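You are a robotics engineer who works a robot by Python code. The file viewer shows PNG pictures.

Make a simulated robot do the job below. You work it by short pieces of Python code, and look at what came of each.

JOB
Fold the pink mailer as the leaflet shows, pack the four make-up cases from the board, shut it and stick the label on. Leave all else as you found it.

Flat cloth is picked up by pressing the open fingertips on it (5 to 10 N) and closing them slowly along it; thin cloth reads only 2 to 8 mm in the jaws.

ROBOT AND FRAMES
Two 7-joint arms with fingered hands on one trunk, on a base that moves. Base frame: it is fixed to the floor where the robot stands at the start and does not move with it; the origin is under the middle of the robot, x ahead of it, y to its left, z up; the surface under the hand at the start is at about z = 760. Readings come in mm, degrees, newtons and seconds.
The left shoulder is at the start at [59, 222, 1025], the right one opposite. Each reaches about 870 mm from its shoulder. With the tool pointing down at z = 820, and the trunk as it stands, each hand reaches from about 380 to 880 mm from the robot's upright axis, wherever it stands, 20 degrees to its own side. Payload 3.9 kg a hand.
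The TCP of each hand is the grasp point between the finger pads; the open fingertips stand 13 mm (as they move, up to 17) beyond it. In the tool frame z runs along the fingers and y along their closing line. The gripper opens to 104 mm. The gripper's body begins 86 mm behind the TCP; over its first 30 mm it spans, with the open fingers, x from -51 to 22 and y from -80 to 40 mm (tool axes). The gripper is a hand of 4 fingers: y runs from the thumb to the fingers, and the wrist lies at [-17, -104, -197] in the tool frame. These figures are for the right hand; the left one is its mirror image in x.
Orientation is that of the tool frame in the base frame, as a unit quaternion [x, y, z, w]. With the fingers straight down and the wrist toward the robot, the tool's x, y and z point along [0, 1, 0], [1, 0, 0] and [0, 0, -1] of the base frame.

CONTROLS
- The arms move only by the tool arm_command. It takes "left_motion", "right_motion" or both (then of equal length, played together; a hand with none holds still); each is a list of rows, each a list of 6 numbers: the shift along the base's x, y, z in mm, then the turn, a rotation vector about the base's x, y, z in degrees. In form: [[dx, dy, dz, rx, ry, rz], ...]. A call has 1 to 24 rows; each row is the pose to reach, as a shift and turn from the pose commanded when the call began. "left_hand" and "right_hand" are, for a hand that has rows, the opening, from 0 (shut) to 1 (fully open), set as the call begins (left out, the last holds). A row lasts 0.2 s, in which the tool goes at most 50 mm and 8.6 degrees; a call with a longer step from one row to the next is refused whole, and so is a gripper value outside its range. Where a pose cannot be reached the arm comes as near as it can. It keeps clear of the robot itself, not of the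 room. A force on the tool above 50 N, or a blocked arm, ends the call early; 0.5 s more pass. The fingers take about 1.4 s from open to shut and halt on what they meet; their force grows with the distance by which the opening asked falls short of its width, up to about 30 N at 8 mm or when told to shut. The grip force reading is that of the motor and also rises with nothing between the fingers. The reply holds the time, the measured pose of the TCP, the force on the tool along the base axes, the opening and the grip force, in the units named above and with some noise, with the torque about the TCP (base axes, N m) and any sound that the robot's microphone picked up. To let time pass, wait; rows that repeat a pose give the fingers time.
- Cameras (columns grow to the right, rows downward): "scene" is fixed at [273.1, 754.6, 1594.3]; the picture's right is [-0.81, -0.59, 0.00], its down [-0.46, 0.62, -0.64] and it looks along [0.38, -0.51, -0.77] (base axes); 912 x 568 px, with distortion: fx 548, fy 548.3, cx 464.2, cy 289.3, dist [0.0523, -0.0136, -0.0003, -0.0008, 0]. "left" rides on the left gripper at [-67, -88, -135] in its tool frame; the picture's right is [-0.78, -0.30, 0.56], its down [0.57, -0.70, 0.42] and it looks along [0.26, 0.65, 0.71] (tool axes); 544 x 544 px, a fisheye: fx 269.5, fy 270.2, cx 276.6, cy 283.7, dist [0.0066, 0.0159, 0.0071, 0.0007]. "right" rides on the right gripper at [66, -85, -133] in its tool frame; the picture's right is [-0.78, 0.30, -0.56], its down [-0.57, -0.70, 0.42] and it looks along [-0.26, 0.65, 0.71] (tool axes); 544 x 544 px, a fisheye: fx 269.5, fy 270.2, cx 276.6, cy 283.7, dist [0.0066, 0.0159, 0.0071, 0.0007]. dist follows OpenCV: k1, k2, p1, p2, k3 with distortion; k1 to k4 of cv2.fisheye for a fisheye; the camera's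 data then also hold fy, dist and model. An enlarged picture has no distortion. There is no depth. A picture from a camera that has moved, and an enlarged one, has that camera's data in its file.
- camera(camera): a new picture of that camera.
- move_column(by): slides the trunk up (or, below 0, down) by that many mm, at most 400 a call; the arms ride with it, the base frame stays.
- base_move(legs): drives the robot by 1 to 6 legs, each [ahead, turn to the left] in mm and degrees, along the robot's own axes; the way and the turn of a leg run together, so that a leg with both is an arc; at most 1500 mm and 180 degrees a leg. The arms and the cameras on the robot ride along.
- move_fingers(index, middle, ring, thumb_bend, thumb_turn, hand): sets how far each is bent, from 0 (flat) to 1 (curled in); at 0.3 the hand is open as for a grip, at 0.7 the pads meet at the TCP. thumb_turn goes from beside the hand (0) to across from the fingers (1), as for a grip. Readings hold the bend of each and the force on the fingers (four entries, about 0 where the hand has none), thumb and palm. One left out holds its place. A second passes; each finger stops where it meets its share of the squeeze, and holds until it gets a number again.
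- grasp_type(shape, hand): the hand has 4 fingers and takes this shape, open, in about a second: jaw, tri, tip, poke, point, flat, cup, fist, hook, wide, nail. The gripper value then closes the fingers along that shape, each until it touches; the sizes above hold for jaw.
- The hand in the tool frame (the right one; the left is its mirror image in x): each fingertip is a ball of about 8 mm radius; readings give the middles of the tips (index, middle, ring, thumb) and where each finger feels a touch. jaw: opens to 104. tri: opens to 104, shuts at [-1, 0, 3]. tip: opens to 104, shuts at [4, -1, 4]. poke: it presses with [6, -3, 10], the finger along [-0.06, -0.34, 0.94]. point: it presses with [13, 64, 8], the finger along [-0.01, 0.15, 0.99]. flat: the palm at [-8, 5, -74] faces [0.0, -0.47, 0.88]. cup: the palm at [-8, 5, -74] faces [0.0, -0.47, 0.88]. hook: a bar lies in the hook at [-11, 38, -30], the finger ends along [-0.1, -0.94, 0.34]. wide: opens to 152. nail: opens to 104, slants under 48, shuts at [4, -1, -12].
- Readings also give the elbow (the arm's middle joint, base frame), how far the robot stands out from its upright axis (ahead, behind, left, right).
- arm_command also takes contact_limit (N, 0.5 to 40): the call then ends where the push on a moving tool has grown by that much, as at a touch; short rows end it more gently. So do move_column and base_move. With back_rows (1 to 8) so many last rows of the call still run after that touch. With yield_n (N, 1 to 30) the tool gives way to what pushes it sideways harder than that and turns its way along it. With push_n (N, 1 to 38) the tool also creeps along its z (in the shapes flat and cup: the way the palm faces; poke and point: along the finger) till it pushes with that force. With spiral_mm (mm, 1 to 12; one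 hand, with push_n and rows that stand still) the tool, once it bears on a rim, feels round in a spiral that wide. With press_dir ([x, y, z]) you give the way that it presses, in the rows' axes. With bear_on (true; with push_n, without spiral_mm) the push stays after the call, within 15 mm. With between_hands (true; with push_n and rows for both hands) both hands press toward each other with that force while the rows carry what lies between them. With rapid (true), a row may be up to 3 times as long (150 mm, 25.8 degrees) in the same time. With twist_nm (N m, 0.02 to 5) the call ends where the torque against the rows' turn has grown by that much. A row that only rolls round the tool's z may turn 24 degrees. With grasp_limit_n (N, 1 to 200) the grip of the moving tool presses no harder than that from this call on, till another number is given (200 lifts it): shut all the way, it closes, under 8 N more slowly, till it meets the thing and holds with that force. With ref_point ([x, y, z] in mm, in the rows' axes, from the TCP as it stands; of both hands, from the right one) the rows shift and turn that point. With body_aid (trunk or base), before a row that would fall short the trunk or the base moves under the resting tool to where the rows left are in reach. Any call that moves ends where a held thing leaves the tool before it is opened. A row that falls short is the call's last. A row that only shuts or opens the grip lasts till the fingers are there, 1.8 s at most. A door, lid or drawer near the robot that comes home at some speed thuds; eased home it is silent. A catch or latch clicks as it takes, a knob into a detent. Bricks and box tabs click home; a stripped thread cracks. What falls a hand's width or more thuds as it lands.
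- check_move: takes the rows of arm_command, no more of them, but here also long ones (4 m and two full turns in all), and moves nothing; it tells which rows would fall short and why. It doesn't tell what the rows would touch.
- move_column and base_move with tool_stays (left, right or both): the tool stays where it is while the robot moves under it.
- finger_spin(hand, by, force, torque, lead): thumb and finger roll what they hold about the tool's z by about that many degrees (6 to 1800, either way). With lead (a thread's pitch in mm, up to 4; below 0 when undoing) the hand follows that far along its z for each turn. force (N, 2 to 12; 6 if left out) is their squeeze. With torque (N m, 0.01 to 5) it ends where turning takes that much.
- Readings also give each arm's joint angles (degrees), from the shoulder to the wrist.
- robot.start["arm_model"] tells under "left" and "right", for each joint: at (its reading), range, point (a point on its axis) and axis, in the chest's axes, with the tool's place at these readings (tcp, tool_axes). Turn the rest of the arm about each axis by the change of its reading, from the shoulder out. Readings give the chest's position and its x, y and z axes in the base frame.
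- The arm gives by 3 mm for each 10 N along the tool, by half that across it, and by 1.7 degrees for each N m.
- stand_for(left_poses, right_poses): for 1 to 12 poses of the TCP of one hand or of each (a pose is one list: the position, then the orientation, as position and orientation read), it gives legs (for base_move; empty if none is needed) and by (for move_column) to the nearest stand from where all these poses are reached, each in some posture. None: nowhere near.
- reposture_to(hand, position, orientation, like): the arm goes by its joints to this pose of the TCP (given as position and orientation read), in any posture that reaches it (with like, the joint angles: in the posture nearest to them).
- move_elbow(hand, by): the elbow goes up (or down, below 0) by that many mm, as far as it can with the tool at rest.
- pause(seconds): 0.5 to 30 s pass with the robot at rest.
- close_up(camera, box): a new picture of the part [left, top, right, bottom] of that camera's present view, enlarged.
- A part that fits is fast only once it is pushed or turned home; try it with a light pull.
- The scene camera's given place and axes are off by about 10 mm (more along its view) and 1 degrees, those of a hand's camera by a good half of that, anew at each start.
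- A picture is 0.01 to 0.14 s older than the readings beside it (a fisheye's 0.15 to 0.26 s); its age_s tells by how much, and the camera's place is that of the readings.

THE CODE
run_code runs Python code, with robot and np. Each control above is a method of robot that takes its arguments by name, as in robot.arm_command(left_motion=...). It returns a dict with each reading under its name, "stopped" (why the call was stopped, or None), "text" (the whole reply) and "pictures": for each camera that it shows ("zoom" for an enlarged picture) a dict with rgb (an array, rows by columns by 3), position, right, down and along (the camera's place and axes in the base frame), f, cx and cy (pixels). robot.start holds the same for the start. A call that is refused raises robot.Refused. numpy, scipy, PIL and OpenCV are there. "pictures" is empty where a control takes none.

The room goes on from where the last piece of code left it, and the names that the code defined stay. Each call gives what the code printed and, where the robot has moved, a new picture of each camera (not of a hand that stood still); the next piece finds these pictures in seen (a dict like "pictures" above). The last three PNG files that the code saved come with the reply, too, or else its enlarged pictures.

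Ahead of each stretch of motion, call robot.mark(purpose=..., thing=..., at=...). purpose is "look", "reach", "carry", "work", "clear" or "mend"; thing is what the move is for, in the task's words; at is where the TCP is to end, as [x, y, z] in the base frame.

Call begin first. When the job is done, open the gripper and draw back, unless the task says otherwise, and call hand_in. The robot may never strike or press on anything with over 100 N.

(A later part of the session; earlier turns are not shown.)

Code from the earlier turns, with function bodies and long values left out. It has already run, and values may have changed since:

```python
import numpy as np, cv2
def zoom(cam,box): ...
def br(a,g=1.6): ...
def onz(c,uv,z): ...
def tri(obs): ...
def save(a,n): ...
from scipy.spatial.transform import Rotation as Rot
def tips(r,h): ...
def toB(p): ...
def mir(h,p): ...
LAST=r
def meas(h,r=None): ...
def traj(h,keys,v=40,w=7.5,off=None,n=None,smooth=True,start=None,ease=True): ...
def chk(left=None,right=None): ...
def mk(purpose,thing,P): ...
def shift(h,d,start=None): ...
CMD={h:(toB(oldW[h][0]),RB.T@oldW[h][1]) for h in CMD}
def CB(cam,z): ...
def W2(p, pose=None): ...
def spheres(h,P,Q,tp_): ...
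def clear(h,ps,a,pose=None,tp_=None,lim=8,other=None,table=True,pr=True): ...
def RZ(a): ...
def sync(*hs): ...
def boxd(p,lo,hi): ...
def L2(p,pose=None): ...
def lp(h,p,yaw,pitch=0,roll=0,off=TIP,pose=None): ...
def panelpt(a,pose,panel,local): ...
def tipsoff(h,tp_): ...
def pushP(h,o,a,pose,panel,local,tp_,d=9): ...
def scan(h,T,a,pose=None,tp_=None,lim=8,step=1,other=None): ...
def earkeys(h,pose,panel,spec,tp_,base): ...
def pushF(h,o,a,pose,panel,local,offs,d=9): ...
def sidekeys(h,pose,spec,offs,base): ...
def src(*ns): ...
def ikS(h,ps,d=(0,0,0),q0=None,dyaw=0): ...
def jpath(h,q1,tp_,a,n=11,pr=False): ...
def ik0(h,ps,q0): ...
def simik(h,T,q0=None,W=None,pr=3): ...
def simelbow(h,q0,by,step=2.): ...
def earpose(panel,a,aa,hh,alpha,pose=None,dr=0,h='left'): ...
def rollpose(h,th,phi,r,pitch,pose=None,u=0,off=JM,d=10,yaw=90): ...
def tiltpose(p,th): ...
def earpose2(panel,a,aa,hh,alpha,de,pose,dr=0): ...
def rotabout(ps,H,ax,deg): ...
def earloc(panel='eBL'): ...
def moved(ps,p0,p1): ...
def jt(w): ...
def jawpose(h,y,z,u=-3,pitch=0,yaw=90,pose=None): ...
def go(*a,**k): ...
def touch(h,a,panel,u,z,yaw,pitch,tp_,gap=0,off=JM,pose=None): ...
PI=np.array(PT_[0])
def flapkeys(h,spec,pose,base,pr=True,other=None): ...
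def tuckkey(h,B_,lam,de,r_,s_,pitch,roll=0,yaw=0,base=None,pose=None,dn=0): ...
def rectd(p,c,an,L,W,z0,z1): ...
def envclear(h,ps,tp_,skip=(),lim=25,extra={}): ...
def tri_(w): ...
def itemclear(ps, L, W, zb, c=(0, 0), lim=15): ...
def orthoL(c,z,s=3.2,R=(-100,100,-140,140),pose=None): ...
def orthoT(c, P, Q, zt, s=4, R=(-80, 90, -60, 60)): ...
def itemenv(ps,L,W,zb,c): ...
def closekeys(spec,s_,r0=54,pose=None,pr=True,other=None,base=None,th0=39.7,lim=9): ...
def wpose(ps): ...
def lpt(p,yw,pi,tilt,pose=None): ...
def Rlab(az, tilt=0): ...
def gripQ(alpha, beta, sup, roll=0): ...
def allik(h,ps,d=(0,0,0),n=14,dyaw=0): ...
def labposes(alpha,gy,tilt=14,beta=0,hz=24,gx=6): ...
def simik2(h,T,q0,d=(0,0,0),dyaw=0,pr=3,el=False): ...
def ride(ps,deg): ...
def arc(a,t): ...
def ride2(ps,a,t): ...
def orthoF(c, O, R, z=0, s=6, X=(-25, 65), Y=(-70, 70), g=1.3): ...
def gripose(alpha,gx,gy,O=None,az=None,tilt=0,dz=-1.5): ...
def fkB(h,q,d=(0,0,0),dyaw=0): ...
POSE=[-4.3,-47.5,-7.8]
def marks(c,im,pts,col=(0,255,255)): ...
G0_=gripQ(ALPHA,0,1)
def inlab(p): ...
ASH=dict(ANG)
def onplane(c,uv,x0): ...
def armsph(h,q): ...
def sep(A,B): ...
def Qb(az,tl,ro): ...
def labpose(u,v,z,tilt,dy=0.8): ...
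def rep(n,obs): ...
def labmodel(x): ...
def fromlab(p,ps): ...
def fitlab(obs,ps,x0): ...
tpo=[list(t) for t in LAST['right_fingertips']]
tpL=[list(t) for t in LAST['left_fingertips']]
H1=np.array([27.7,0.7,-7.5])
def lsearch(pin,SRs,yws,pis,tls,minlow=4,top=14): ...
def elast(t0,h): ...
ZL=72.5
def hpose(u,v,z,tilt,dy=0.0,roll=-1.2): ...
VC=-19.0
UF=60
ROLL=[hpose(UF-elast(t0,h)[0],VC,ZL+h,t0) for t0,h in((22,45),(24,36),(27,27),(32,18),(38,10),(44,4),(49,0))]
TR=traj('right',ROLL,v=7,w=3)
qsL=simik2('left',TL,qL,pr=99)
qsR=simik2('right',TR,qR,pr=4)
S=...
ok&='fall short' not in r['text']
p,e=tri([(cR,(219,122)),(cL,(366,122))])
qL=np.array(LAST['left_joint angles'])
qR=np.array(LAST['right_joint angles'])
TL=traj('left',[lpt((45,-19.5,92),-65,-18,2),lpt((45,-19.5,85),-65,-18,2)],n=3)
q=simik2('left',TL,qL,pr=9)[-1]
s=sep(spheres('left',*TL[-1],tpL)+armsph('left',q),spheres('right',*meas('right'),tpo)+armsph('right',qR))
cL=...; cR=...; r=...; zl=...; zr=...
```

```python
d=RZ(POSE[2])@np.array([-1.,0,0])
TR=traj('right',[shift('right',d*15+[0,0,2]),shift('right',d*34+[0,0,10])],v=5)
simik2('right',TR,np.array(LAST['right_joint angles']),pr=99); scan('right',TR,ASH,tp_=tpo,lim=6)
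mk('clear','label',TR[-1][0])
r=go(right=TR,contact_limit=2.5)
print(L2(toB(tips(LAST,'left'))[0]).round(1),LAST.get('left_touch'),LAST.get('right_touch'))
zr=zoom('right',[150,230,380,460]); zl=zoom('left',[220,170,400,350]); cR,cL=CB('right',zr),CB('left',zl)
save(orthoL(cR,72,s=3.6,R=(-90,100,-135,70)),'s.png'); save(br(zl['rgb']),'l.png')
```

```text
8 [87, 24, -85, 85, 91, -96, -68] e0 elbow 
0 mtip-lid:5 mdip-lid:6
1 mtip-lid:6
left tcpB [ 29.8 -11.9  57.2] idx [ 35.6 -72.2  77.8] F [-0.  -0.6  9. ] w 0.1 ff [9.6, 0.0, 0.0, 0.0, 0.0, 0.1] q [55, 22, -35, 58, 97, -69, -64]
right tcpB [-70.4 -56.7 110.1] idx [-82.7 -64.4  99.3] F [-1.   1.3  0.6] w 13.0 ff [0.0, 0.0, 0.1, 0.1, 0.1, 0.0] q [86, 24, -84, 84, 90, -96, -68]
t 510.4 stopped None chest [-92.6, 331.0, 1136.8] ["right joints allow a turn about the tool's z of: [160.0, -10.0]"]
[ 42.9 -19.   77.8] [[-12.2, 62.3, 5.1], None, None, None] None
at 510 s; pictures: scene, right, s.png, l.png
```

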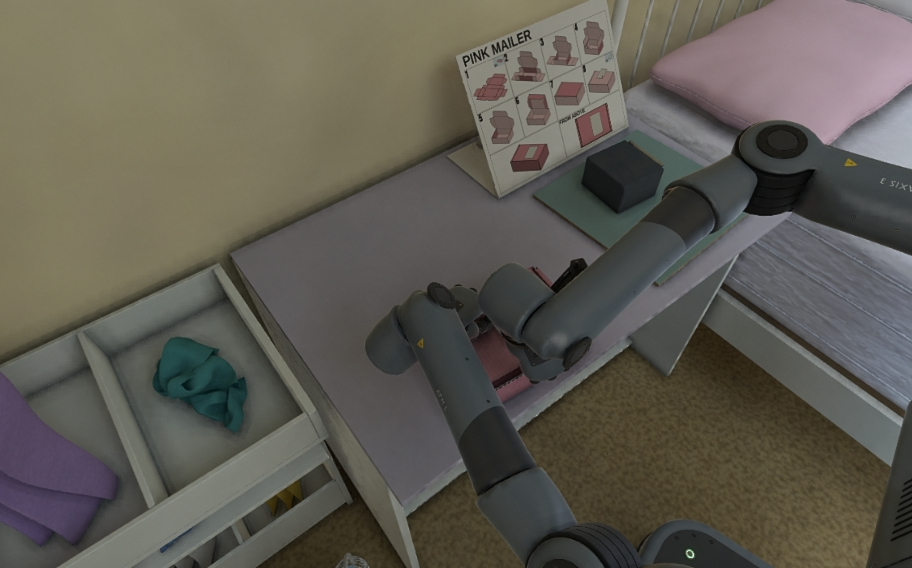

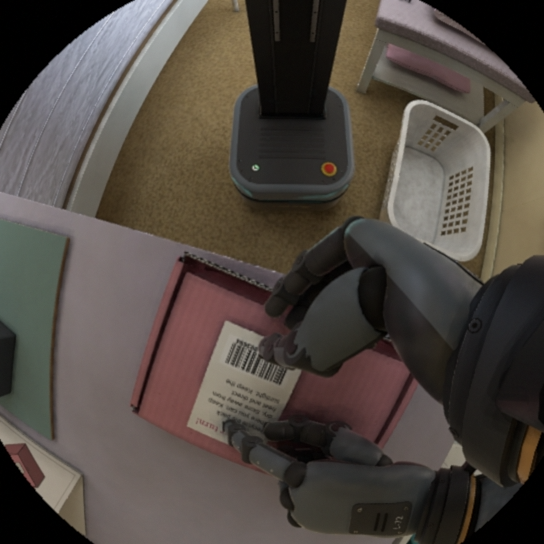

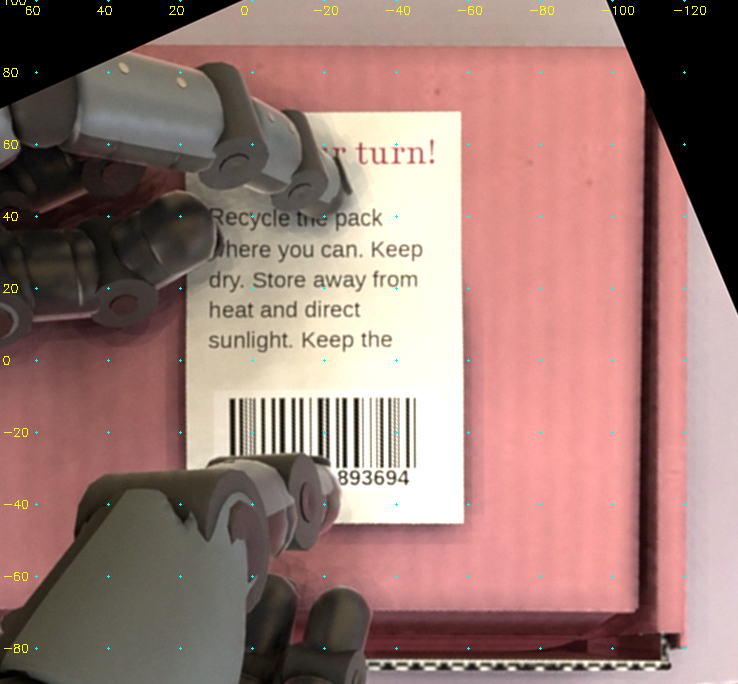

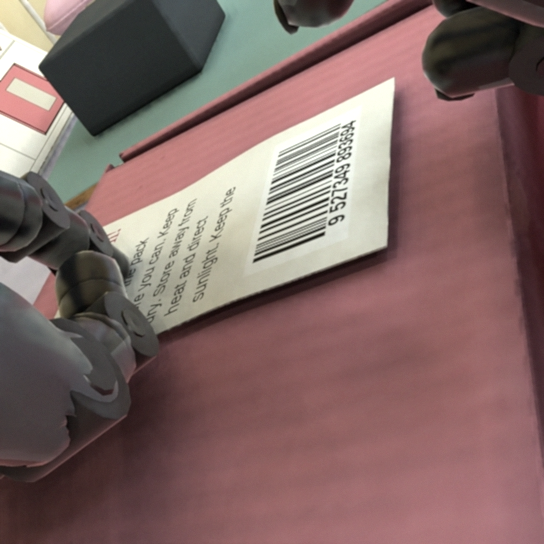

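```python
sync('left'); qL=np.array(LAST['left_joint angles']); qR=np.array(LAST['right_joint angles'])
def turned(ps,d,yaw): return (ps[0]+np.array(d,float),RZ(yaw)@ps[1])
c0=CMD['right']
TR=traj('right',[turned(c0,(-10,-12,35),3),turned(c0,(-25,-90,95),15),turned(c0,(-35,-200,130),30)],v=30,w=6)
TL=traj('left',[shift('left',(0,0,14)),lpt((27,-20,94),-65,-18,2),lpt((11,-20,91),-65,-18,2),lpt((10,-20,85),-65,-18,2)],n=len(TR))
qsR=simik2('right',TR,qR,pr=3,el=True); qsL=simik2('left',TL,qL,pr=99)
for i in range(len(TR)):
    w=min(1,0.14+(i+1)*0.2/1.4); t_=tri_(w)
    o=clear('right',TR[i],ASH,tp_=t_,lim=15,pr=False)
    print(i,sep(spheres('left',*TL[i],tpL)+armsph('left',qsL[i]),spheres('right',*TR[i],t_)+armsph('right',qsR[i])),[(v[0],k[1],round(v[1])) for k,v in sorted(o.items(),key=lambda e:e[1][1])[:2]],L2(TL[i][0]+TL[i][1]@mir('left',PI)).round())
chk(left=TL,right=TR);
```

```text
2 [89, 35, -81, 100, 94, -100, -70] e0 elbow [-174. -344.  414.]
    5 [90, 53, -77, 120, 95, -102, -78] e0 elbow [-186. -429.  442.]
    8 [88, 73, -74, 136, 95, -101, -93] e0 elbow [-231. -519.  460.]
    9 [87, 76, -73, 138, 95, -100, -96] e0 elbow [-241. -533.  462.]
    9 [48, 29, -36, 74, 95, -67, -57] e0 elbow 
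0 (49, 'fa4', 'wrist') [] [ 43. -19.  81.]
1 (70, 'fa4', 'wrist') [] [ 43. -19.  88.]
2 (89, 'imcp', 'th10') [] [ 43. -20.  91.]
3 (108, 'imcp', 'th10') [] [ 39. -20.  93.]
4 (129, 'imcp', 'th10') [] [ 31. -20.  94.]
5 (151, 'imcp', 'th10') [] [ 25. -20.  94.]
6 (174, 'imcp', 'rdip') [] [ 18. -20.  93.]
7 (199, 'imcp', 'rdip') [] [ 12. -20.  92.]
8 (227, 'imcp', 'rdip') [] [ 10. -20.  88.]
9 (240, 'imcp', 'th10') [] [ 10. -20.  85.]
check: every row is in reach
left fingertips at the last pose, as now bent (base frame): [[522.0, 280.0, 840.0], [542.0, 364.0, 874.0], [561.0, 370.0, 877.0], [515.0, 319.0, 857.0]]
right fingertips at the last pose, as now bent (base frame): [[363.0, 114.0, 991.0], [365.0, 132.0, 985.0], [345.0, 169.0, 1035.0], [386.0, 126.0, 1010.0]]
at 510 s; pictures: scene
```

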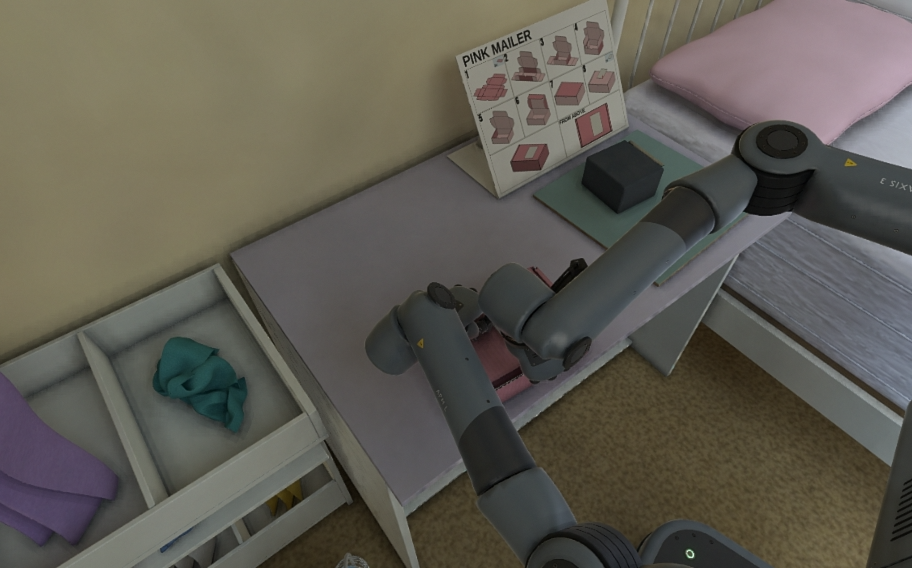

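```python
CMD['left']=shift('left',(0,0,-5),start=meas('left'))
TR=traj('right',[turned(c0,(-10,-12,35),3),turned(c0,(-22,-80,90),13),turned(c0,(-28,-170,120),26)],v=30,w=6)
TL=traj('left',[shift('left',(0,0,19)),lpt((27,-20,94),-65,-18,2),lpt((11,-20,91),-65,-18,2),lpt((10,-20,85.5),-65,-18,2)],n=len(TR))
mk('work','press the label down on the lid',TL[-1][0]-[0,0,8])
r=go(left=TL,right=TR,right_hand=1.0)
print(L2(toB(tips(LAST,'left'))[0]).round(1),LAST.get('left_touch'),(meas('left')[0]-TL[-1][0]).round(1))
zs=zoom('scene',[450,255,590,375]); zl=zoom('left',[220,170,400,350]); cS,cL=CB('scene',zs),CB('left',zl)
save(orthoL(cS,73,s=3.6,R=(-90,100,-135,70)),'s.png'); save(br(zl['rgb']),'l.png')
```

```text
left tcpB [-2.4 -7.8 65.1] idx [  3.6 -68.7  83.8] F [-0.7  0.8  0.3] w 95.8 ff [0.0, 0.0, 0.0, 0.0, 0.0, 0.0] q [49, 29, -36, 74, 94, -68, -55]
right tcpB [ -97.4 -226.4  227.7] idx [-136.9 -253.3  190.7] F [-0.5 -0.   0.1] w 94.7 ff [0.0, 0.0, 0.0, 0.0, 0.0, 0.0] q [89, 69, -75, 132, 95, -101, -90]
t 512.7 stopped None chest [-91.7, 331.0, 1134.0] ["left joints allow a turn about the tool's z of: [40.0, -170.0]", "right joints allow a turn about the tool's z of: [50.0, -110.0]"]
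[ 10.7 -20.   83.8] None [ 0.7 -0.2 -1.9]
at 514 s; pictures: scene, right, left, s.png, l.png
```

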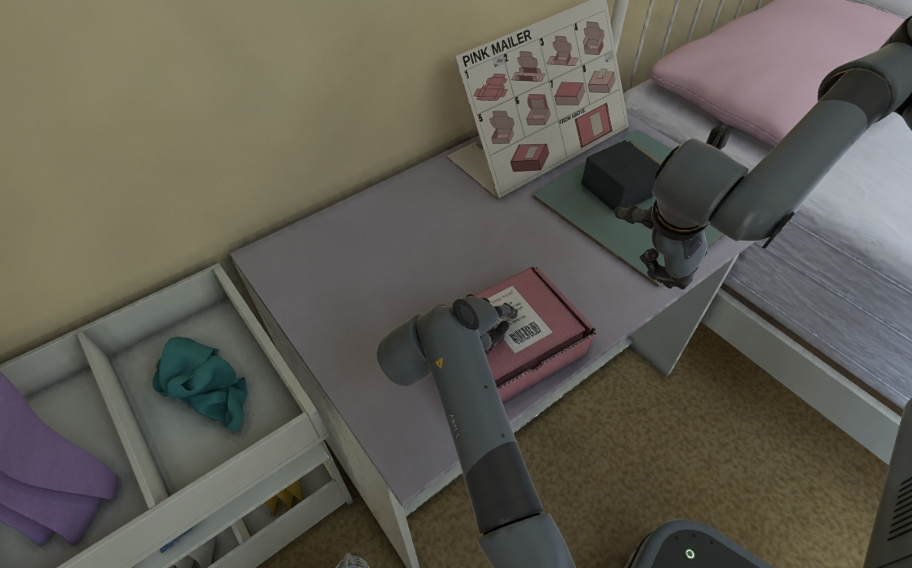

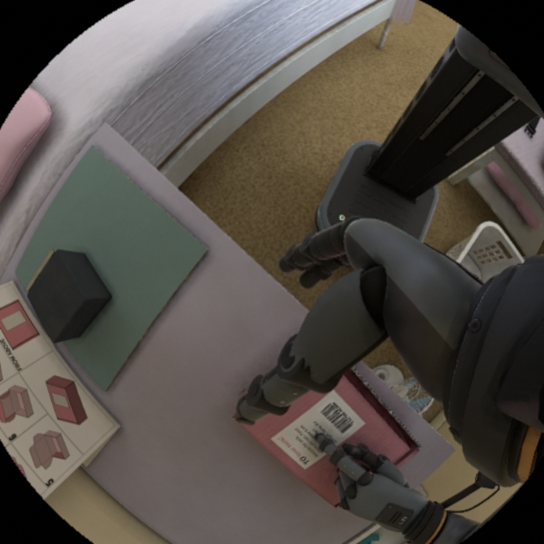

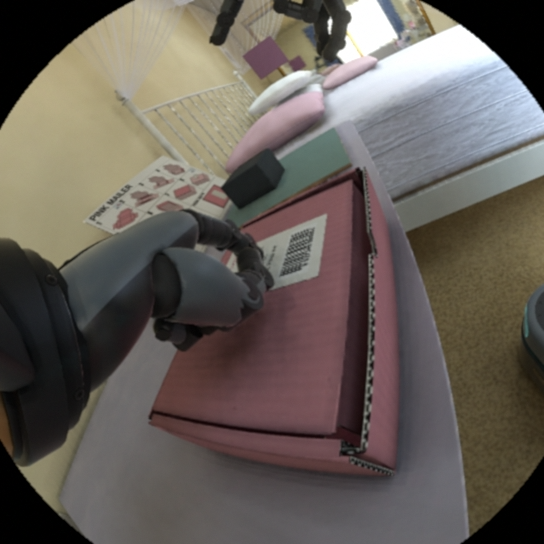

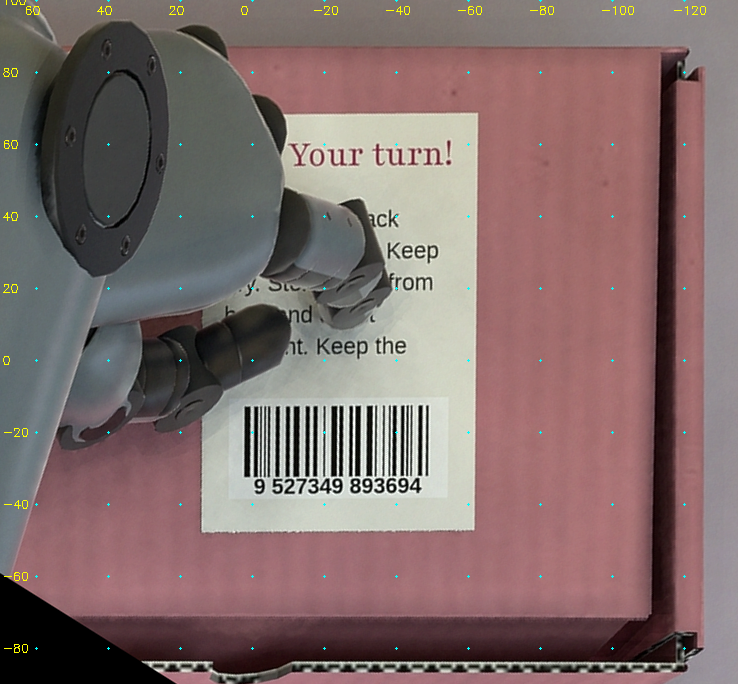

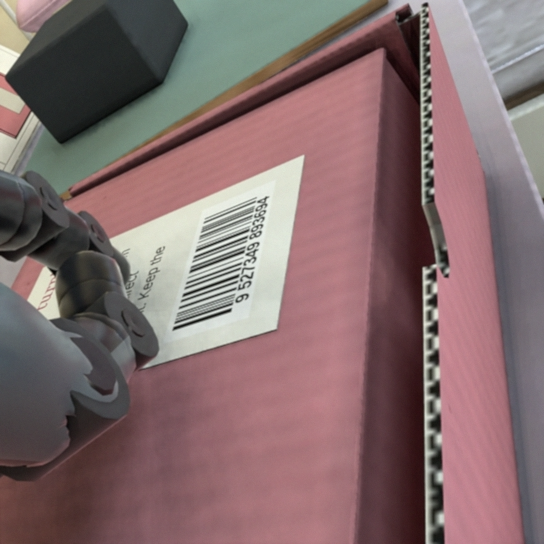

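```python
o0=orthoL(cS,73,s=6,R=(-80,95,-125,30))
sync('left'); d=RZ(POSE[2])@np.array([-0.75,0.66,0])
T=[CMD['left']]*4+[shift('left',d*k) for k in(1.5,3,4.5,6,6)]
mk('work','label: press its middle and try its hold with a light pull',T[-1][0]-[0,0,3])
r=go(left=T,push_n=3,press_dir=[0,0,-1],bear_on=True)
print(L2(toB(tips(LAST,'left'))[0]).round(1),LAST.get('left_touch'))
zs=zoom('scene',[450,255,590,375]); cS=CB('scene',zs); o1=orthoL(cS,73,s=6,R=(-80,95,-125,30))
save(np.hstack([o0,o1])[::1,::1],'s.png')
def edges(o,s=6,R=(-80,95,-125,30)):
    g=o.astype(float); G=cv2.GaussianBlur(g[...,1],(0,0),1.5); Rr=cv2.GaussianBlur(g[...,0],(0,0),1.5)
    def eu(v0,v1,u0,u1,A):
        p=A[int((R[1]-u1)*s):int((R[1]-u0)*s),int((R[3]-v1)*s):int((R[3]-v0)*s)].mean(1); return round(u1-(np.argmax(np.abs(np.diff(p)))+.5)/s,1)
    def ev(u0,u1,v0,v1,A):
        p=A[int((R[1]-u1)*s):int((R[1]-u0)*s),int((R[3]-v1)*s):int((R[3]-v0)*s)].mean(0); return round(v1-(np.argmax(np.abs(np.diff(p)))+.5)/s,1)
    return dict(labfar=eu(-55,-45,62,76,G),lidback=eu(-95,-75,78,93,G),labnear=eu(-52,-30,-58,-41,G),lidfront=eu(-70,-30,-79,-64,Rr),labright=ev(-35,-15,-70,-55.5,G),labright2=ev(44,50,-70,-55.5,G),lidright=ev(-30,30,-115,-104,Rr))
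print(edges(o0)); print(edges(o1))
```

```text
left tcpB [-5.7 -4.1 58.8] idx [  0.2 -66.3  78.6] F [ 0.  -0.6  1.9] w 0.1 ff [2.7, 0.1, 0.1, 0.0, 0.0, 0.1] q [48, 29, -36, 75, 94, -68, -56]
right tcpB [ -97.9 -226.8  227.5] idx [-137.4 -253.5  190.4] F [ 0.5 -0.8 -0.3] w 94.7 ff [0.0, 0.0, 0.0, 0.0, 0.0, 0.1] q [89, 68, -75, 132, 95, -101, -90]
t 516.3 stopped None chest [-92.0, 330.8, 1134.0] ["left joints allow a turn about the tool's z of: [40.0, -170.0]"]
[  7.  -18.   78.6] [[-13.0, 62.9, 5.0], None, None, None]
{'labfar': np.float64(68.8), 'lidback': np.float64(87.2), 'labnear': np.float64(-47.2), 'lidfront': np.float64(-71.2), 'labright': np.float64(-61.9), 'labright2': np.float64(-62.4), 'lidright': np.float64(-111.9)}
{'labfar': np.float64(68.8), 'lidback': np.float64(87.2), 'labnear': np.float64(-47.2), 'lidfront': np.float64(-71.2), 'labright': np.float64(-61.9), 'labright2': np.float64(-62.4), 'lidright': np.float64(-111.9)}
at 517 s; pictures: scene, left, s.png
```

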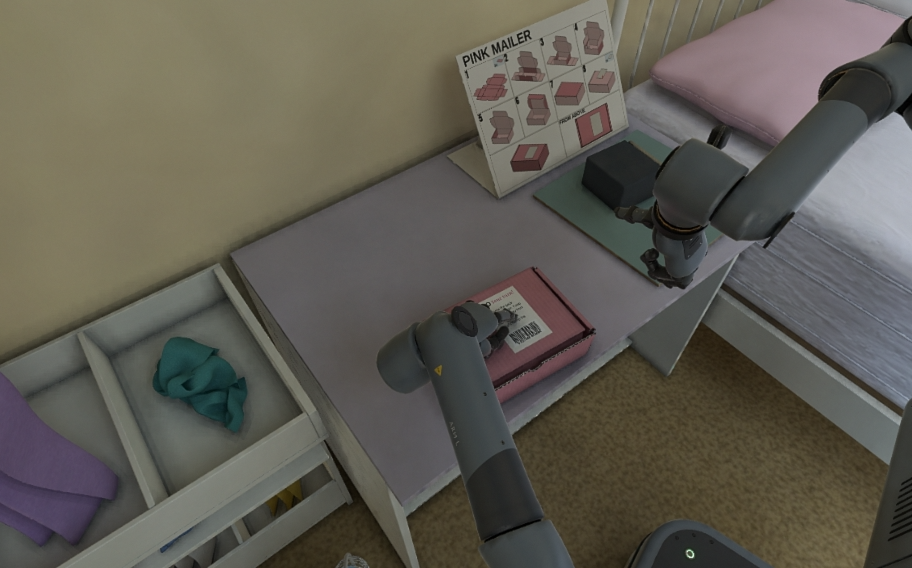

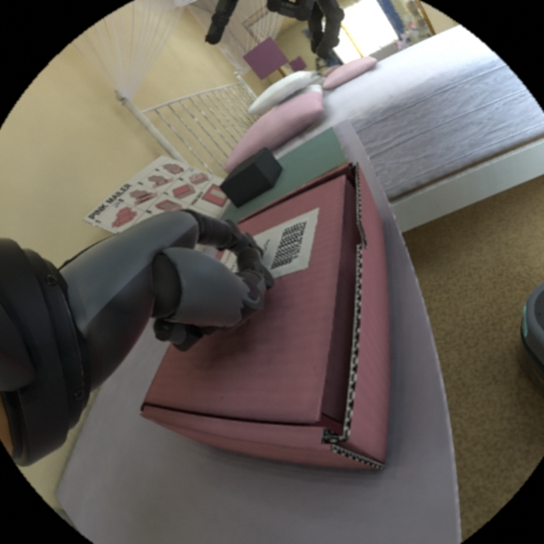

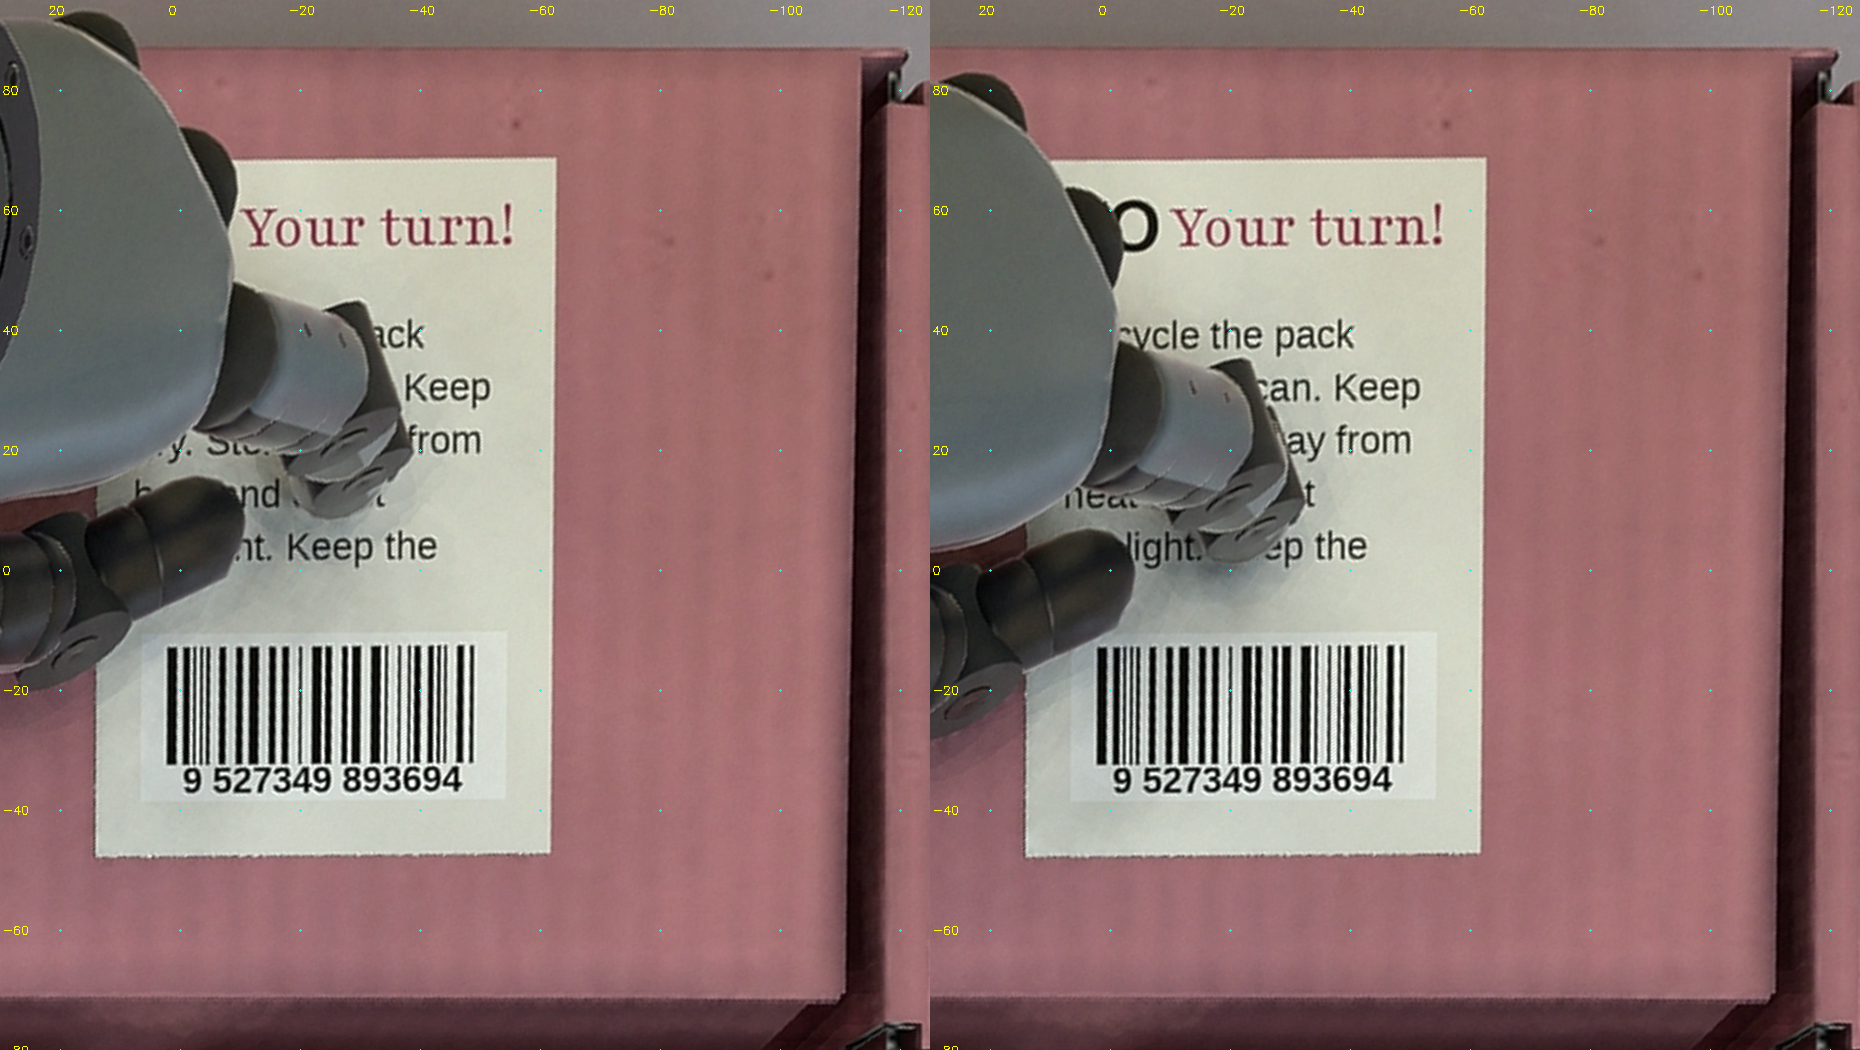

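```python
LP_=lambda u,v,z: lpt((u,v,z),-65,-18,2)
sync('left')
mk('work','press the label down on the lid',CMD['left'][0]-[0,0,2])
r=go(left=[CMD['left']]*6,push_n=11,press_dir=[0,0,-1])
if not r['stopped']:
    F=np.array(LAST['left_contact_force'])[2]
    CMD['left']=shift('left',(0,0,-0.7*F),start=meas('left'))
    TL=[shift('left',(0,0,11)),shift('left',(0,0,22)),LP_(-8,-11,92),LP_(-24,-4,91),LP_(-29,-1,87)]
    mk('work','press the label down on the lid',TL[-1][0]-[0,0,10])
    r=go(left=TL); print('err',(meas('left')[0]-TL[-1][0]).round(1))
    sync('left')
    def zc(u): return 80.3+0.04*u
    def dab(u,v): return [LP_(u,v,zc(u)+dz) for dz in(-2,-13,-13.5,-13.5,-2,9)]
    def hop(a,b): return [LP_((a[0]+b[0])/2,(a[1]+b[1])/2,92),LP_(b[0],b[1],zc(b[0])+8)]
    DS=[(-29,-1),(-29,-45),(10,-45),(50,-45),(50,-1),(10,-1)]
    TA=dab(*DS[0])+hop(DS[0],DS[1])+dab(*DS[1])
    TB=[]
    for a,b in zip(DS[1:],DS[2:]): TB+=hop(a,b)+dab(*b)
    qs=simik2('left',TA+TB,np.array(LAST['left_joint angles']),pr=4); chk(left=TA+TB)
```

```text
left tcpB [-6.7 -4.3 54.9] idx [ -0.9 -66.1  75.8] F [0.6 0.7 9.8] w 0.1 ff [9.9, 0.1, 0.0, 0.0, 0.0, 0.0] q [47, 29, -35, 74, 95, -68, -58]
right tcpB [ -98.8 -227.   227.9] idx [-138.3 -253.8  190.8] F [ 0.4 -0.3  0.7] w 94.7 ff [0.0, 0.0, 0.0, 0.1, 0.0, 0.0] q [89, 68, -75, 132, 95, -101, -90]
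t 518.9 stopped None chest [-93.5, 331.8, 1133.3] ["left joints allow a turn about the tool's z of: [40.0, -180.0]"]
left tcpB [-39.6  16.9  69.8] idx [-34.3 -44.6  87.3] F [-0.4 -0.  -0.5] w 0.1 ff [0.0, 0.1, 0.0, 0.0, 0.0, 0.0] q [42, 36, -34, 86, 94, -69, -53]
right tcpB [ -96.7 -225.7  229.4] idx [-136.2 -252.5  192.3] F [ 0.3 -0.4 -0.2] w 94.7 ff [0.0, 0.0, 0.0, 0.1, 0.0, 0.0] q [89, 68, -75, 132, 95, -101, -90]
t 520.7 stopped None chest [-91.1, 331.1, 1134.6] ["left joints allow a turn about the tool's z of: [130.0, -200.0]"]
err [-0.4  0.4  1.3]
    3 [40, 34, -34, 83, 95, -68, -56] e0 elbow 
    7 [41, 33, -36, 90, 91, -65, -48] e0 elbow 
    11 [40, 32, -37, 87, 91, -64, -51] e0 elbow 
    15 [48, 28, -36, 78, 92, -66, -53] e0 elbow 
    19 [47, 27, -37, 75, 92, -65, -55] e0 elbow 
    23 [55, 22, -36, 62, 94, -67, -59] e0 elbow 
    27 [55, 20, -37, 59, 94, -67, -62] e0 elbow 
    31 [57, 23, -34, 56, 96, -71, -64] e0 elbow 
    35 [57, 22, -34, 52, 96, -70, -68] e0 elbow 
    39 [48, 30, -34, 73, 95, -70, -58] e0 elbow 
    43 [48, 29, -34, 70, 95, -69, -61] e0 elbow 
    45 [48, 30, -34, 73, 95, -70, -58] e0 elbow 
check: every row is in reach
left fingertips at the last pose, as now bent (base frame): [[529.0, 299.0, 853.0], [550.0, 384.0, 885.0], [569.0, 389.0, 888.0], [523.0, 338.0, 869.0]]
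at 522 s; pictures: scene, left
```

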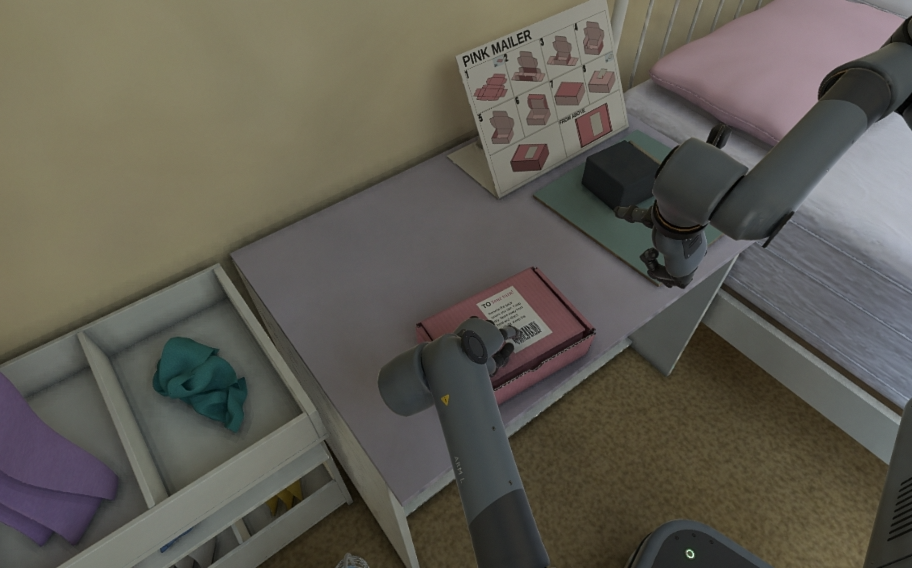

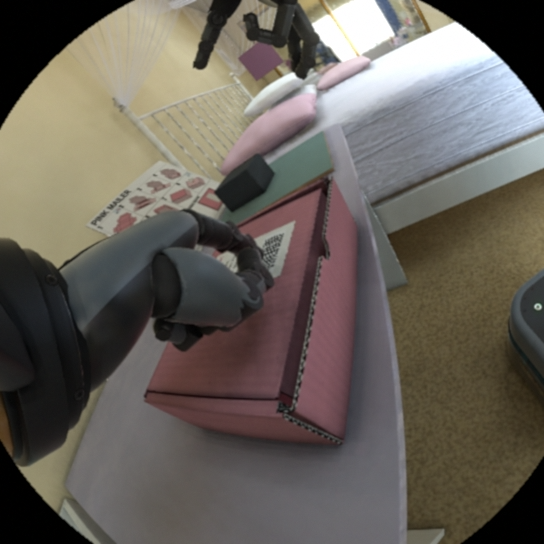

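```python
for u,v in DS[:2]: clear('left',LP_(u,v,zc(u)-6),ASH,tp_=tpL,lim=10)
T=dab(*DS[0])
mk('work','press the label down on the lid',T[2][0])
r=go(left=T[:3]); print(L2(toB(tips(LAST,'left'))[0]).round(1),LAST.get('left_touch'))
```

```text
itip-lid:-6 idp-lid:3 th7-lid:5 mdip-lid:6 rdip-lid:8
   itip-lid:-6 idp-lid:3 th7-lid:5 mdip-lid:6 rdip-lid:8
left tcpB [-39.3  17.8  52. ] idx [-32.  -46.   74.9] F [-0.8  1.8  6.9] w 0.1 ff [7.8, 0.0, 0.0, 0.0, 0.0, 0.1] q [41, 34, -33, 83, 96, -68, -57]
right tcpB [ -96.5 -227.3  228.7] idx [-136.  -254.1  191.7] F [0.1 0.4 0.2] w 94.7 ff [0.0, 0.1, 0.0, 0.0, 0.1, 0.0] q [89, 68, -75, 132, 95, -101, -90]
t 523.4 stopped None chest [-92.5, 332.7, 1133.8] ["left joints allow a turn about the tool's z of: [120.0, -160.0]"]
[-27.7  -2.3  74.9] [[-12.4, 64.9, 2.9], None, None, None]
at 524 s; pictures: scene, left
```

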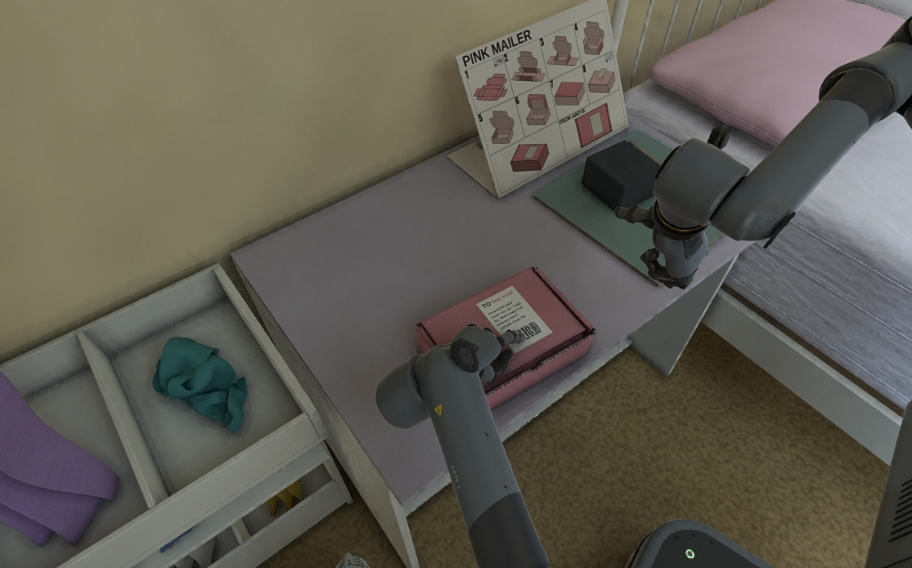

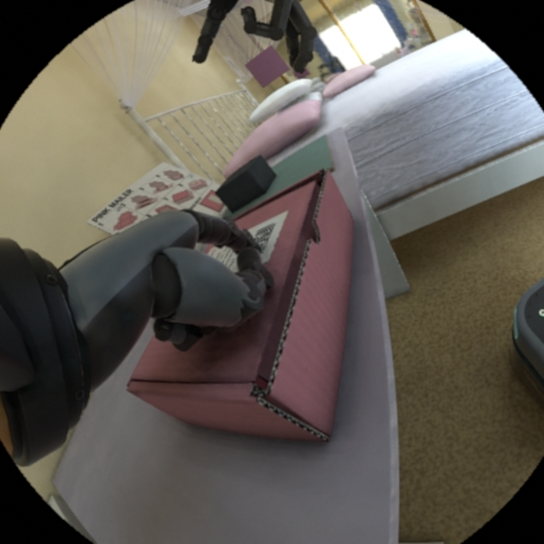

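```python
def dn(u,v): return [LP_(u,v,zc(u)+dz) for dz in(-2,-14.5,-15,-15)]
def upf(u,v): return [LP_(u,v,zc(u)+dz) for dz in(-2,9)]
def step(a,b): return upf(*a)+hop(a,b)+dn(*b)
T1=step(DS[0],DS[1])+step(DS[1],DS[2])+step(DS[2],DS[3])
T2=step(DS[3],DS[4])+step(DS[4],DS[5])
mk('work','press the label down on the lid',T1[-1][0])
r=go(left=T1); print(L2(toB(tips(LAST,'left'))[0]).round(1))
zs=zoom('scene',[450,255,590,375]); cS=CB('scene',zs); o2=orthoL(cS,73,s=6,R=(-80,95,-125,30)); e2=edges(o2); print(e2)
save(br(zs['rgb']),'s.png')
if not r['stopped'] and abs(e2['lidright']+111.9)<4 and abs(e2['lidfront']+71.2)<4:
    mk('work','press the label down on the lid',T2[-1][0])
    r=go(left=T2); print(L2(toB(tips(LAST,'left'))[0]).round(1))
    zs=zoom('scene',[450,255,590,375]); cS=CB('scene',zs); o2=orthoL(cS,73,s=6,R=(-80,95,-125,30)); print(edges(o2)); save(br(zs['rgb']),'s.png')
```

```text
OFF left 6.8 1.0
left tcpB [ 33.3 -34.3  54.6] idx [ 40.2 -97.2  78.7] F [-1.7  4.   9.1] w 0.1 ff [9.1, 0.0, 0.1, 0.1, 0.0, 0.1] q [55, 20, -35, 58, 94, -68, -62]
right tcpB [ -98.3 -225.1  228.6] idx [-137.6 -252.   191.4] F [-1.   0.6  0.2] w 94.7 ff [0.0, 0.0, 0.1, 0.1, 0.0, 0.0] q [89, 68, -75, 132, 95, -101, -90]
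t 529.1 stopped None chest [-92.8, 333.0, 1134.3] ["left joints allow a turn about the tool's z of: [10.0, -180.0]"]
[ 50.8 -43.2  78.7]
{'labfar': np.float64(73.2), 'lidback': np.float64(87.4), 'labnear': np.float64(-47.1), 'lidfront': np.float64(-71.1), 'labright': np.float64(-61.9), 'labright2': np.float64(-62.4), 'lidright': np.float64(-112.1)}
OFF left 6.3 1.4
left tcpB [-0.1 12.3 53.3] idx [  6.6 -50.4  77.8] F [-1.4  3.1 10.2] w 0.1 ff [10.2, 0.0, 0.0, 0.0, 0.1, 0.1] q [48, 29, -34, 70, 97, -69, -61]
right tcpB [ -97.7 -226.5  229.3] idx [-137.1 -253.4  192.1] F [ 0.5 -0.6 -0.5] w 94.7 ff [0.0, 0.1, 0.0, 0.1, 0.0, 0.0] q [89, 68, -75, 132, 95, -101, -90]
t 533.4 stopped None chest [-92.4, 332.7, 1133.4] ["left joints allow a turn about the tool's z of: [30.0, -200.0]"]
[11.2 -1.4 77.8]
{'labfar': np.float64(69.2), 'lidback': np.float64(87.8), 'labnear': np.float64(-46.8), 'lidfront': np.float64(-70.8), 'labright': np.float64(-62.2), 'labright2': np.float64(-62.9), 'lidright': np.float64(-112.4)}
at 534 s; pictures: scene, left, s.png
```

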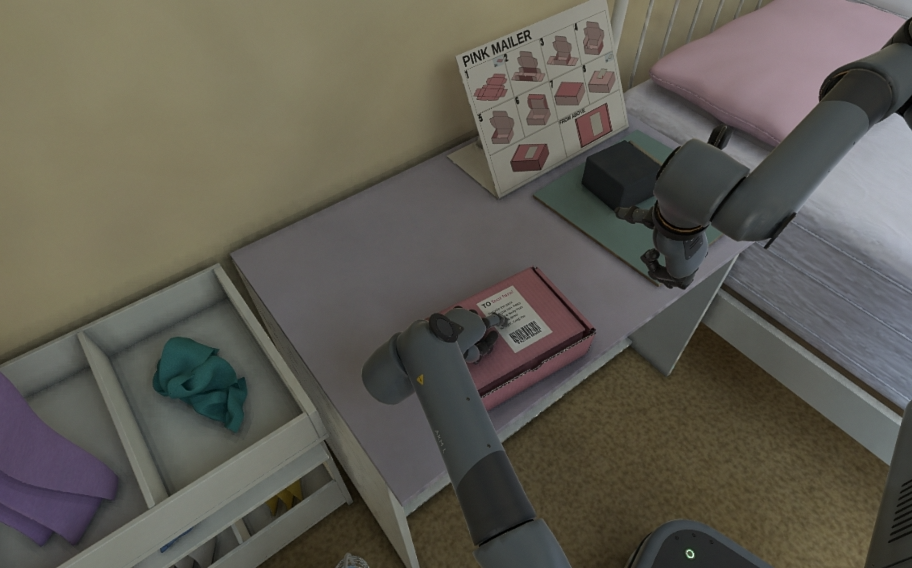

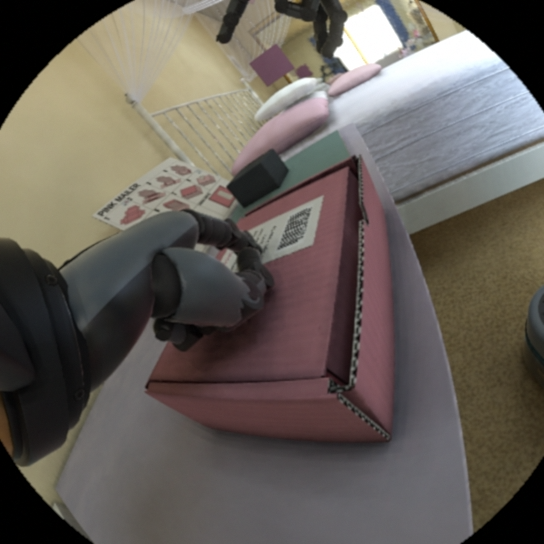

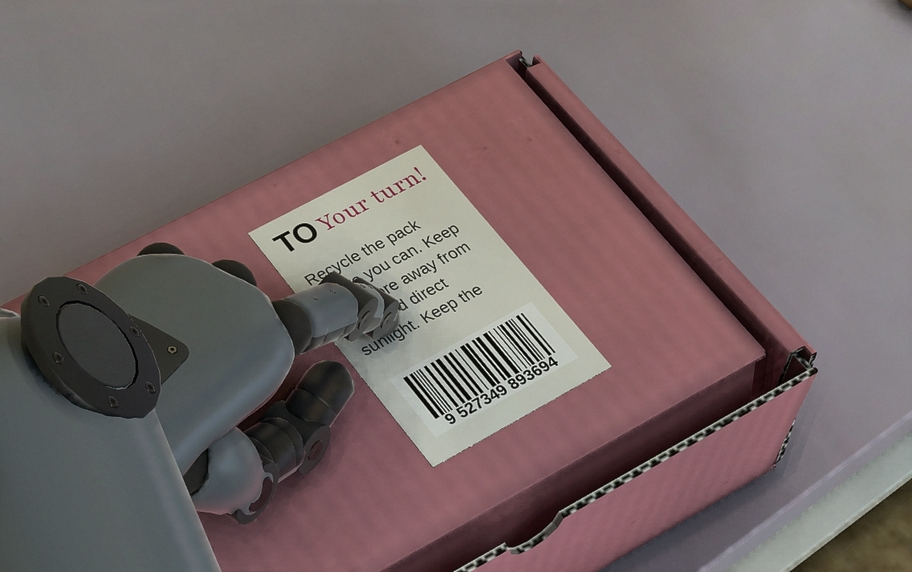

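```python
c0=CMD['left']
TL=traj('left',[shift('left',(0,0,30)),turned(c0,(-25,45,95),6),turned(c0,(-95,190,165),22)],v=32,w=6)
qs=simik2('left',TL,np.array(LAST['left_joint angles']),pr=3,el=True); r=chk(left=TL)
if 'fall short' not in r['text']:
    mk('clear','the shut and labelled mailer',TL[-1][0])
    r=go(left=TL,left_hand=1.0)
    zs=zoom('scene',[405,245,615,425]); zf=zoom('scene',[450,0,640,200]); zl=zoom('left',[150,150,450,450])
    save(br(zs['rgb']),'s.png'); save(br(zf['rgb']),'r.png'); save(br(zl['rgb']),'l.png')
```

```text
2 [47, 35, -32, 82, 96, -70, -50] e0 elbow [-391.  240.  236.]
    5 [41, 47, -25, 95, 97, -70, -41] e0 elbow [-437.  286.  247.]
    8 [34, 57, -15, 102, 101, -70, -36] e0 elbow [-489.  319.  263.]
    10 [29, 61, -10, 103, 103, -71, -36] e0 elbow [-517.  330.  270.]
check: every row is in reach
left fingertips at the last pose, as now bent (base frame): [[507.0, 508.0, 994.0], [494.0, 594.0, 1026.0], [510.0, 606.0, 1029.0], [486.0, 542.0, 1010.0]]
left tcpB [-94.2 201.6 212.9] idx [-65.2 146.4 231.7] F [-0.2 -0.1  0.1] w 0.1 ff [0.0, 0.1, 0.2, 0.0, 0.0, 0.0] q [29, 62, -10, 102, 104, -71, -36]
right tcpB [ -96.8 -226.8  227.9] idx [-136.3 -253.7  190.9] F [ 0.4  0.2 -0.3] w 94.7 ff [0.0, 0.0, 0.1, 0.1, 0.1, 0.1] q [88, 68, -75, 132, 95, -101, -90]
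t 538.8 stopped None chest [-91.8, 330.6, 1135.6] ["left joints allow a turn about the tool's z of: [150.0, -190.0]"]
at 540 s; pictures: scene, left, s.png, r.png, l.png
```

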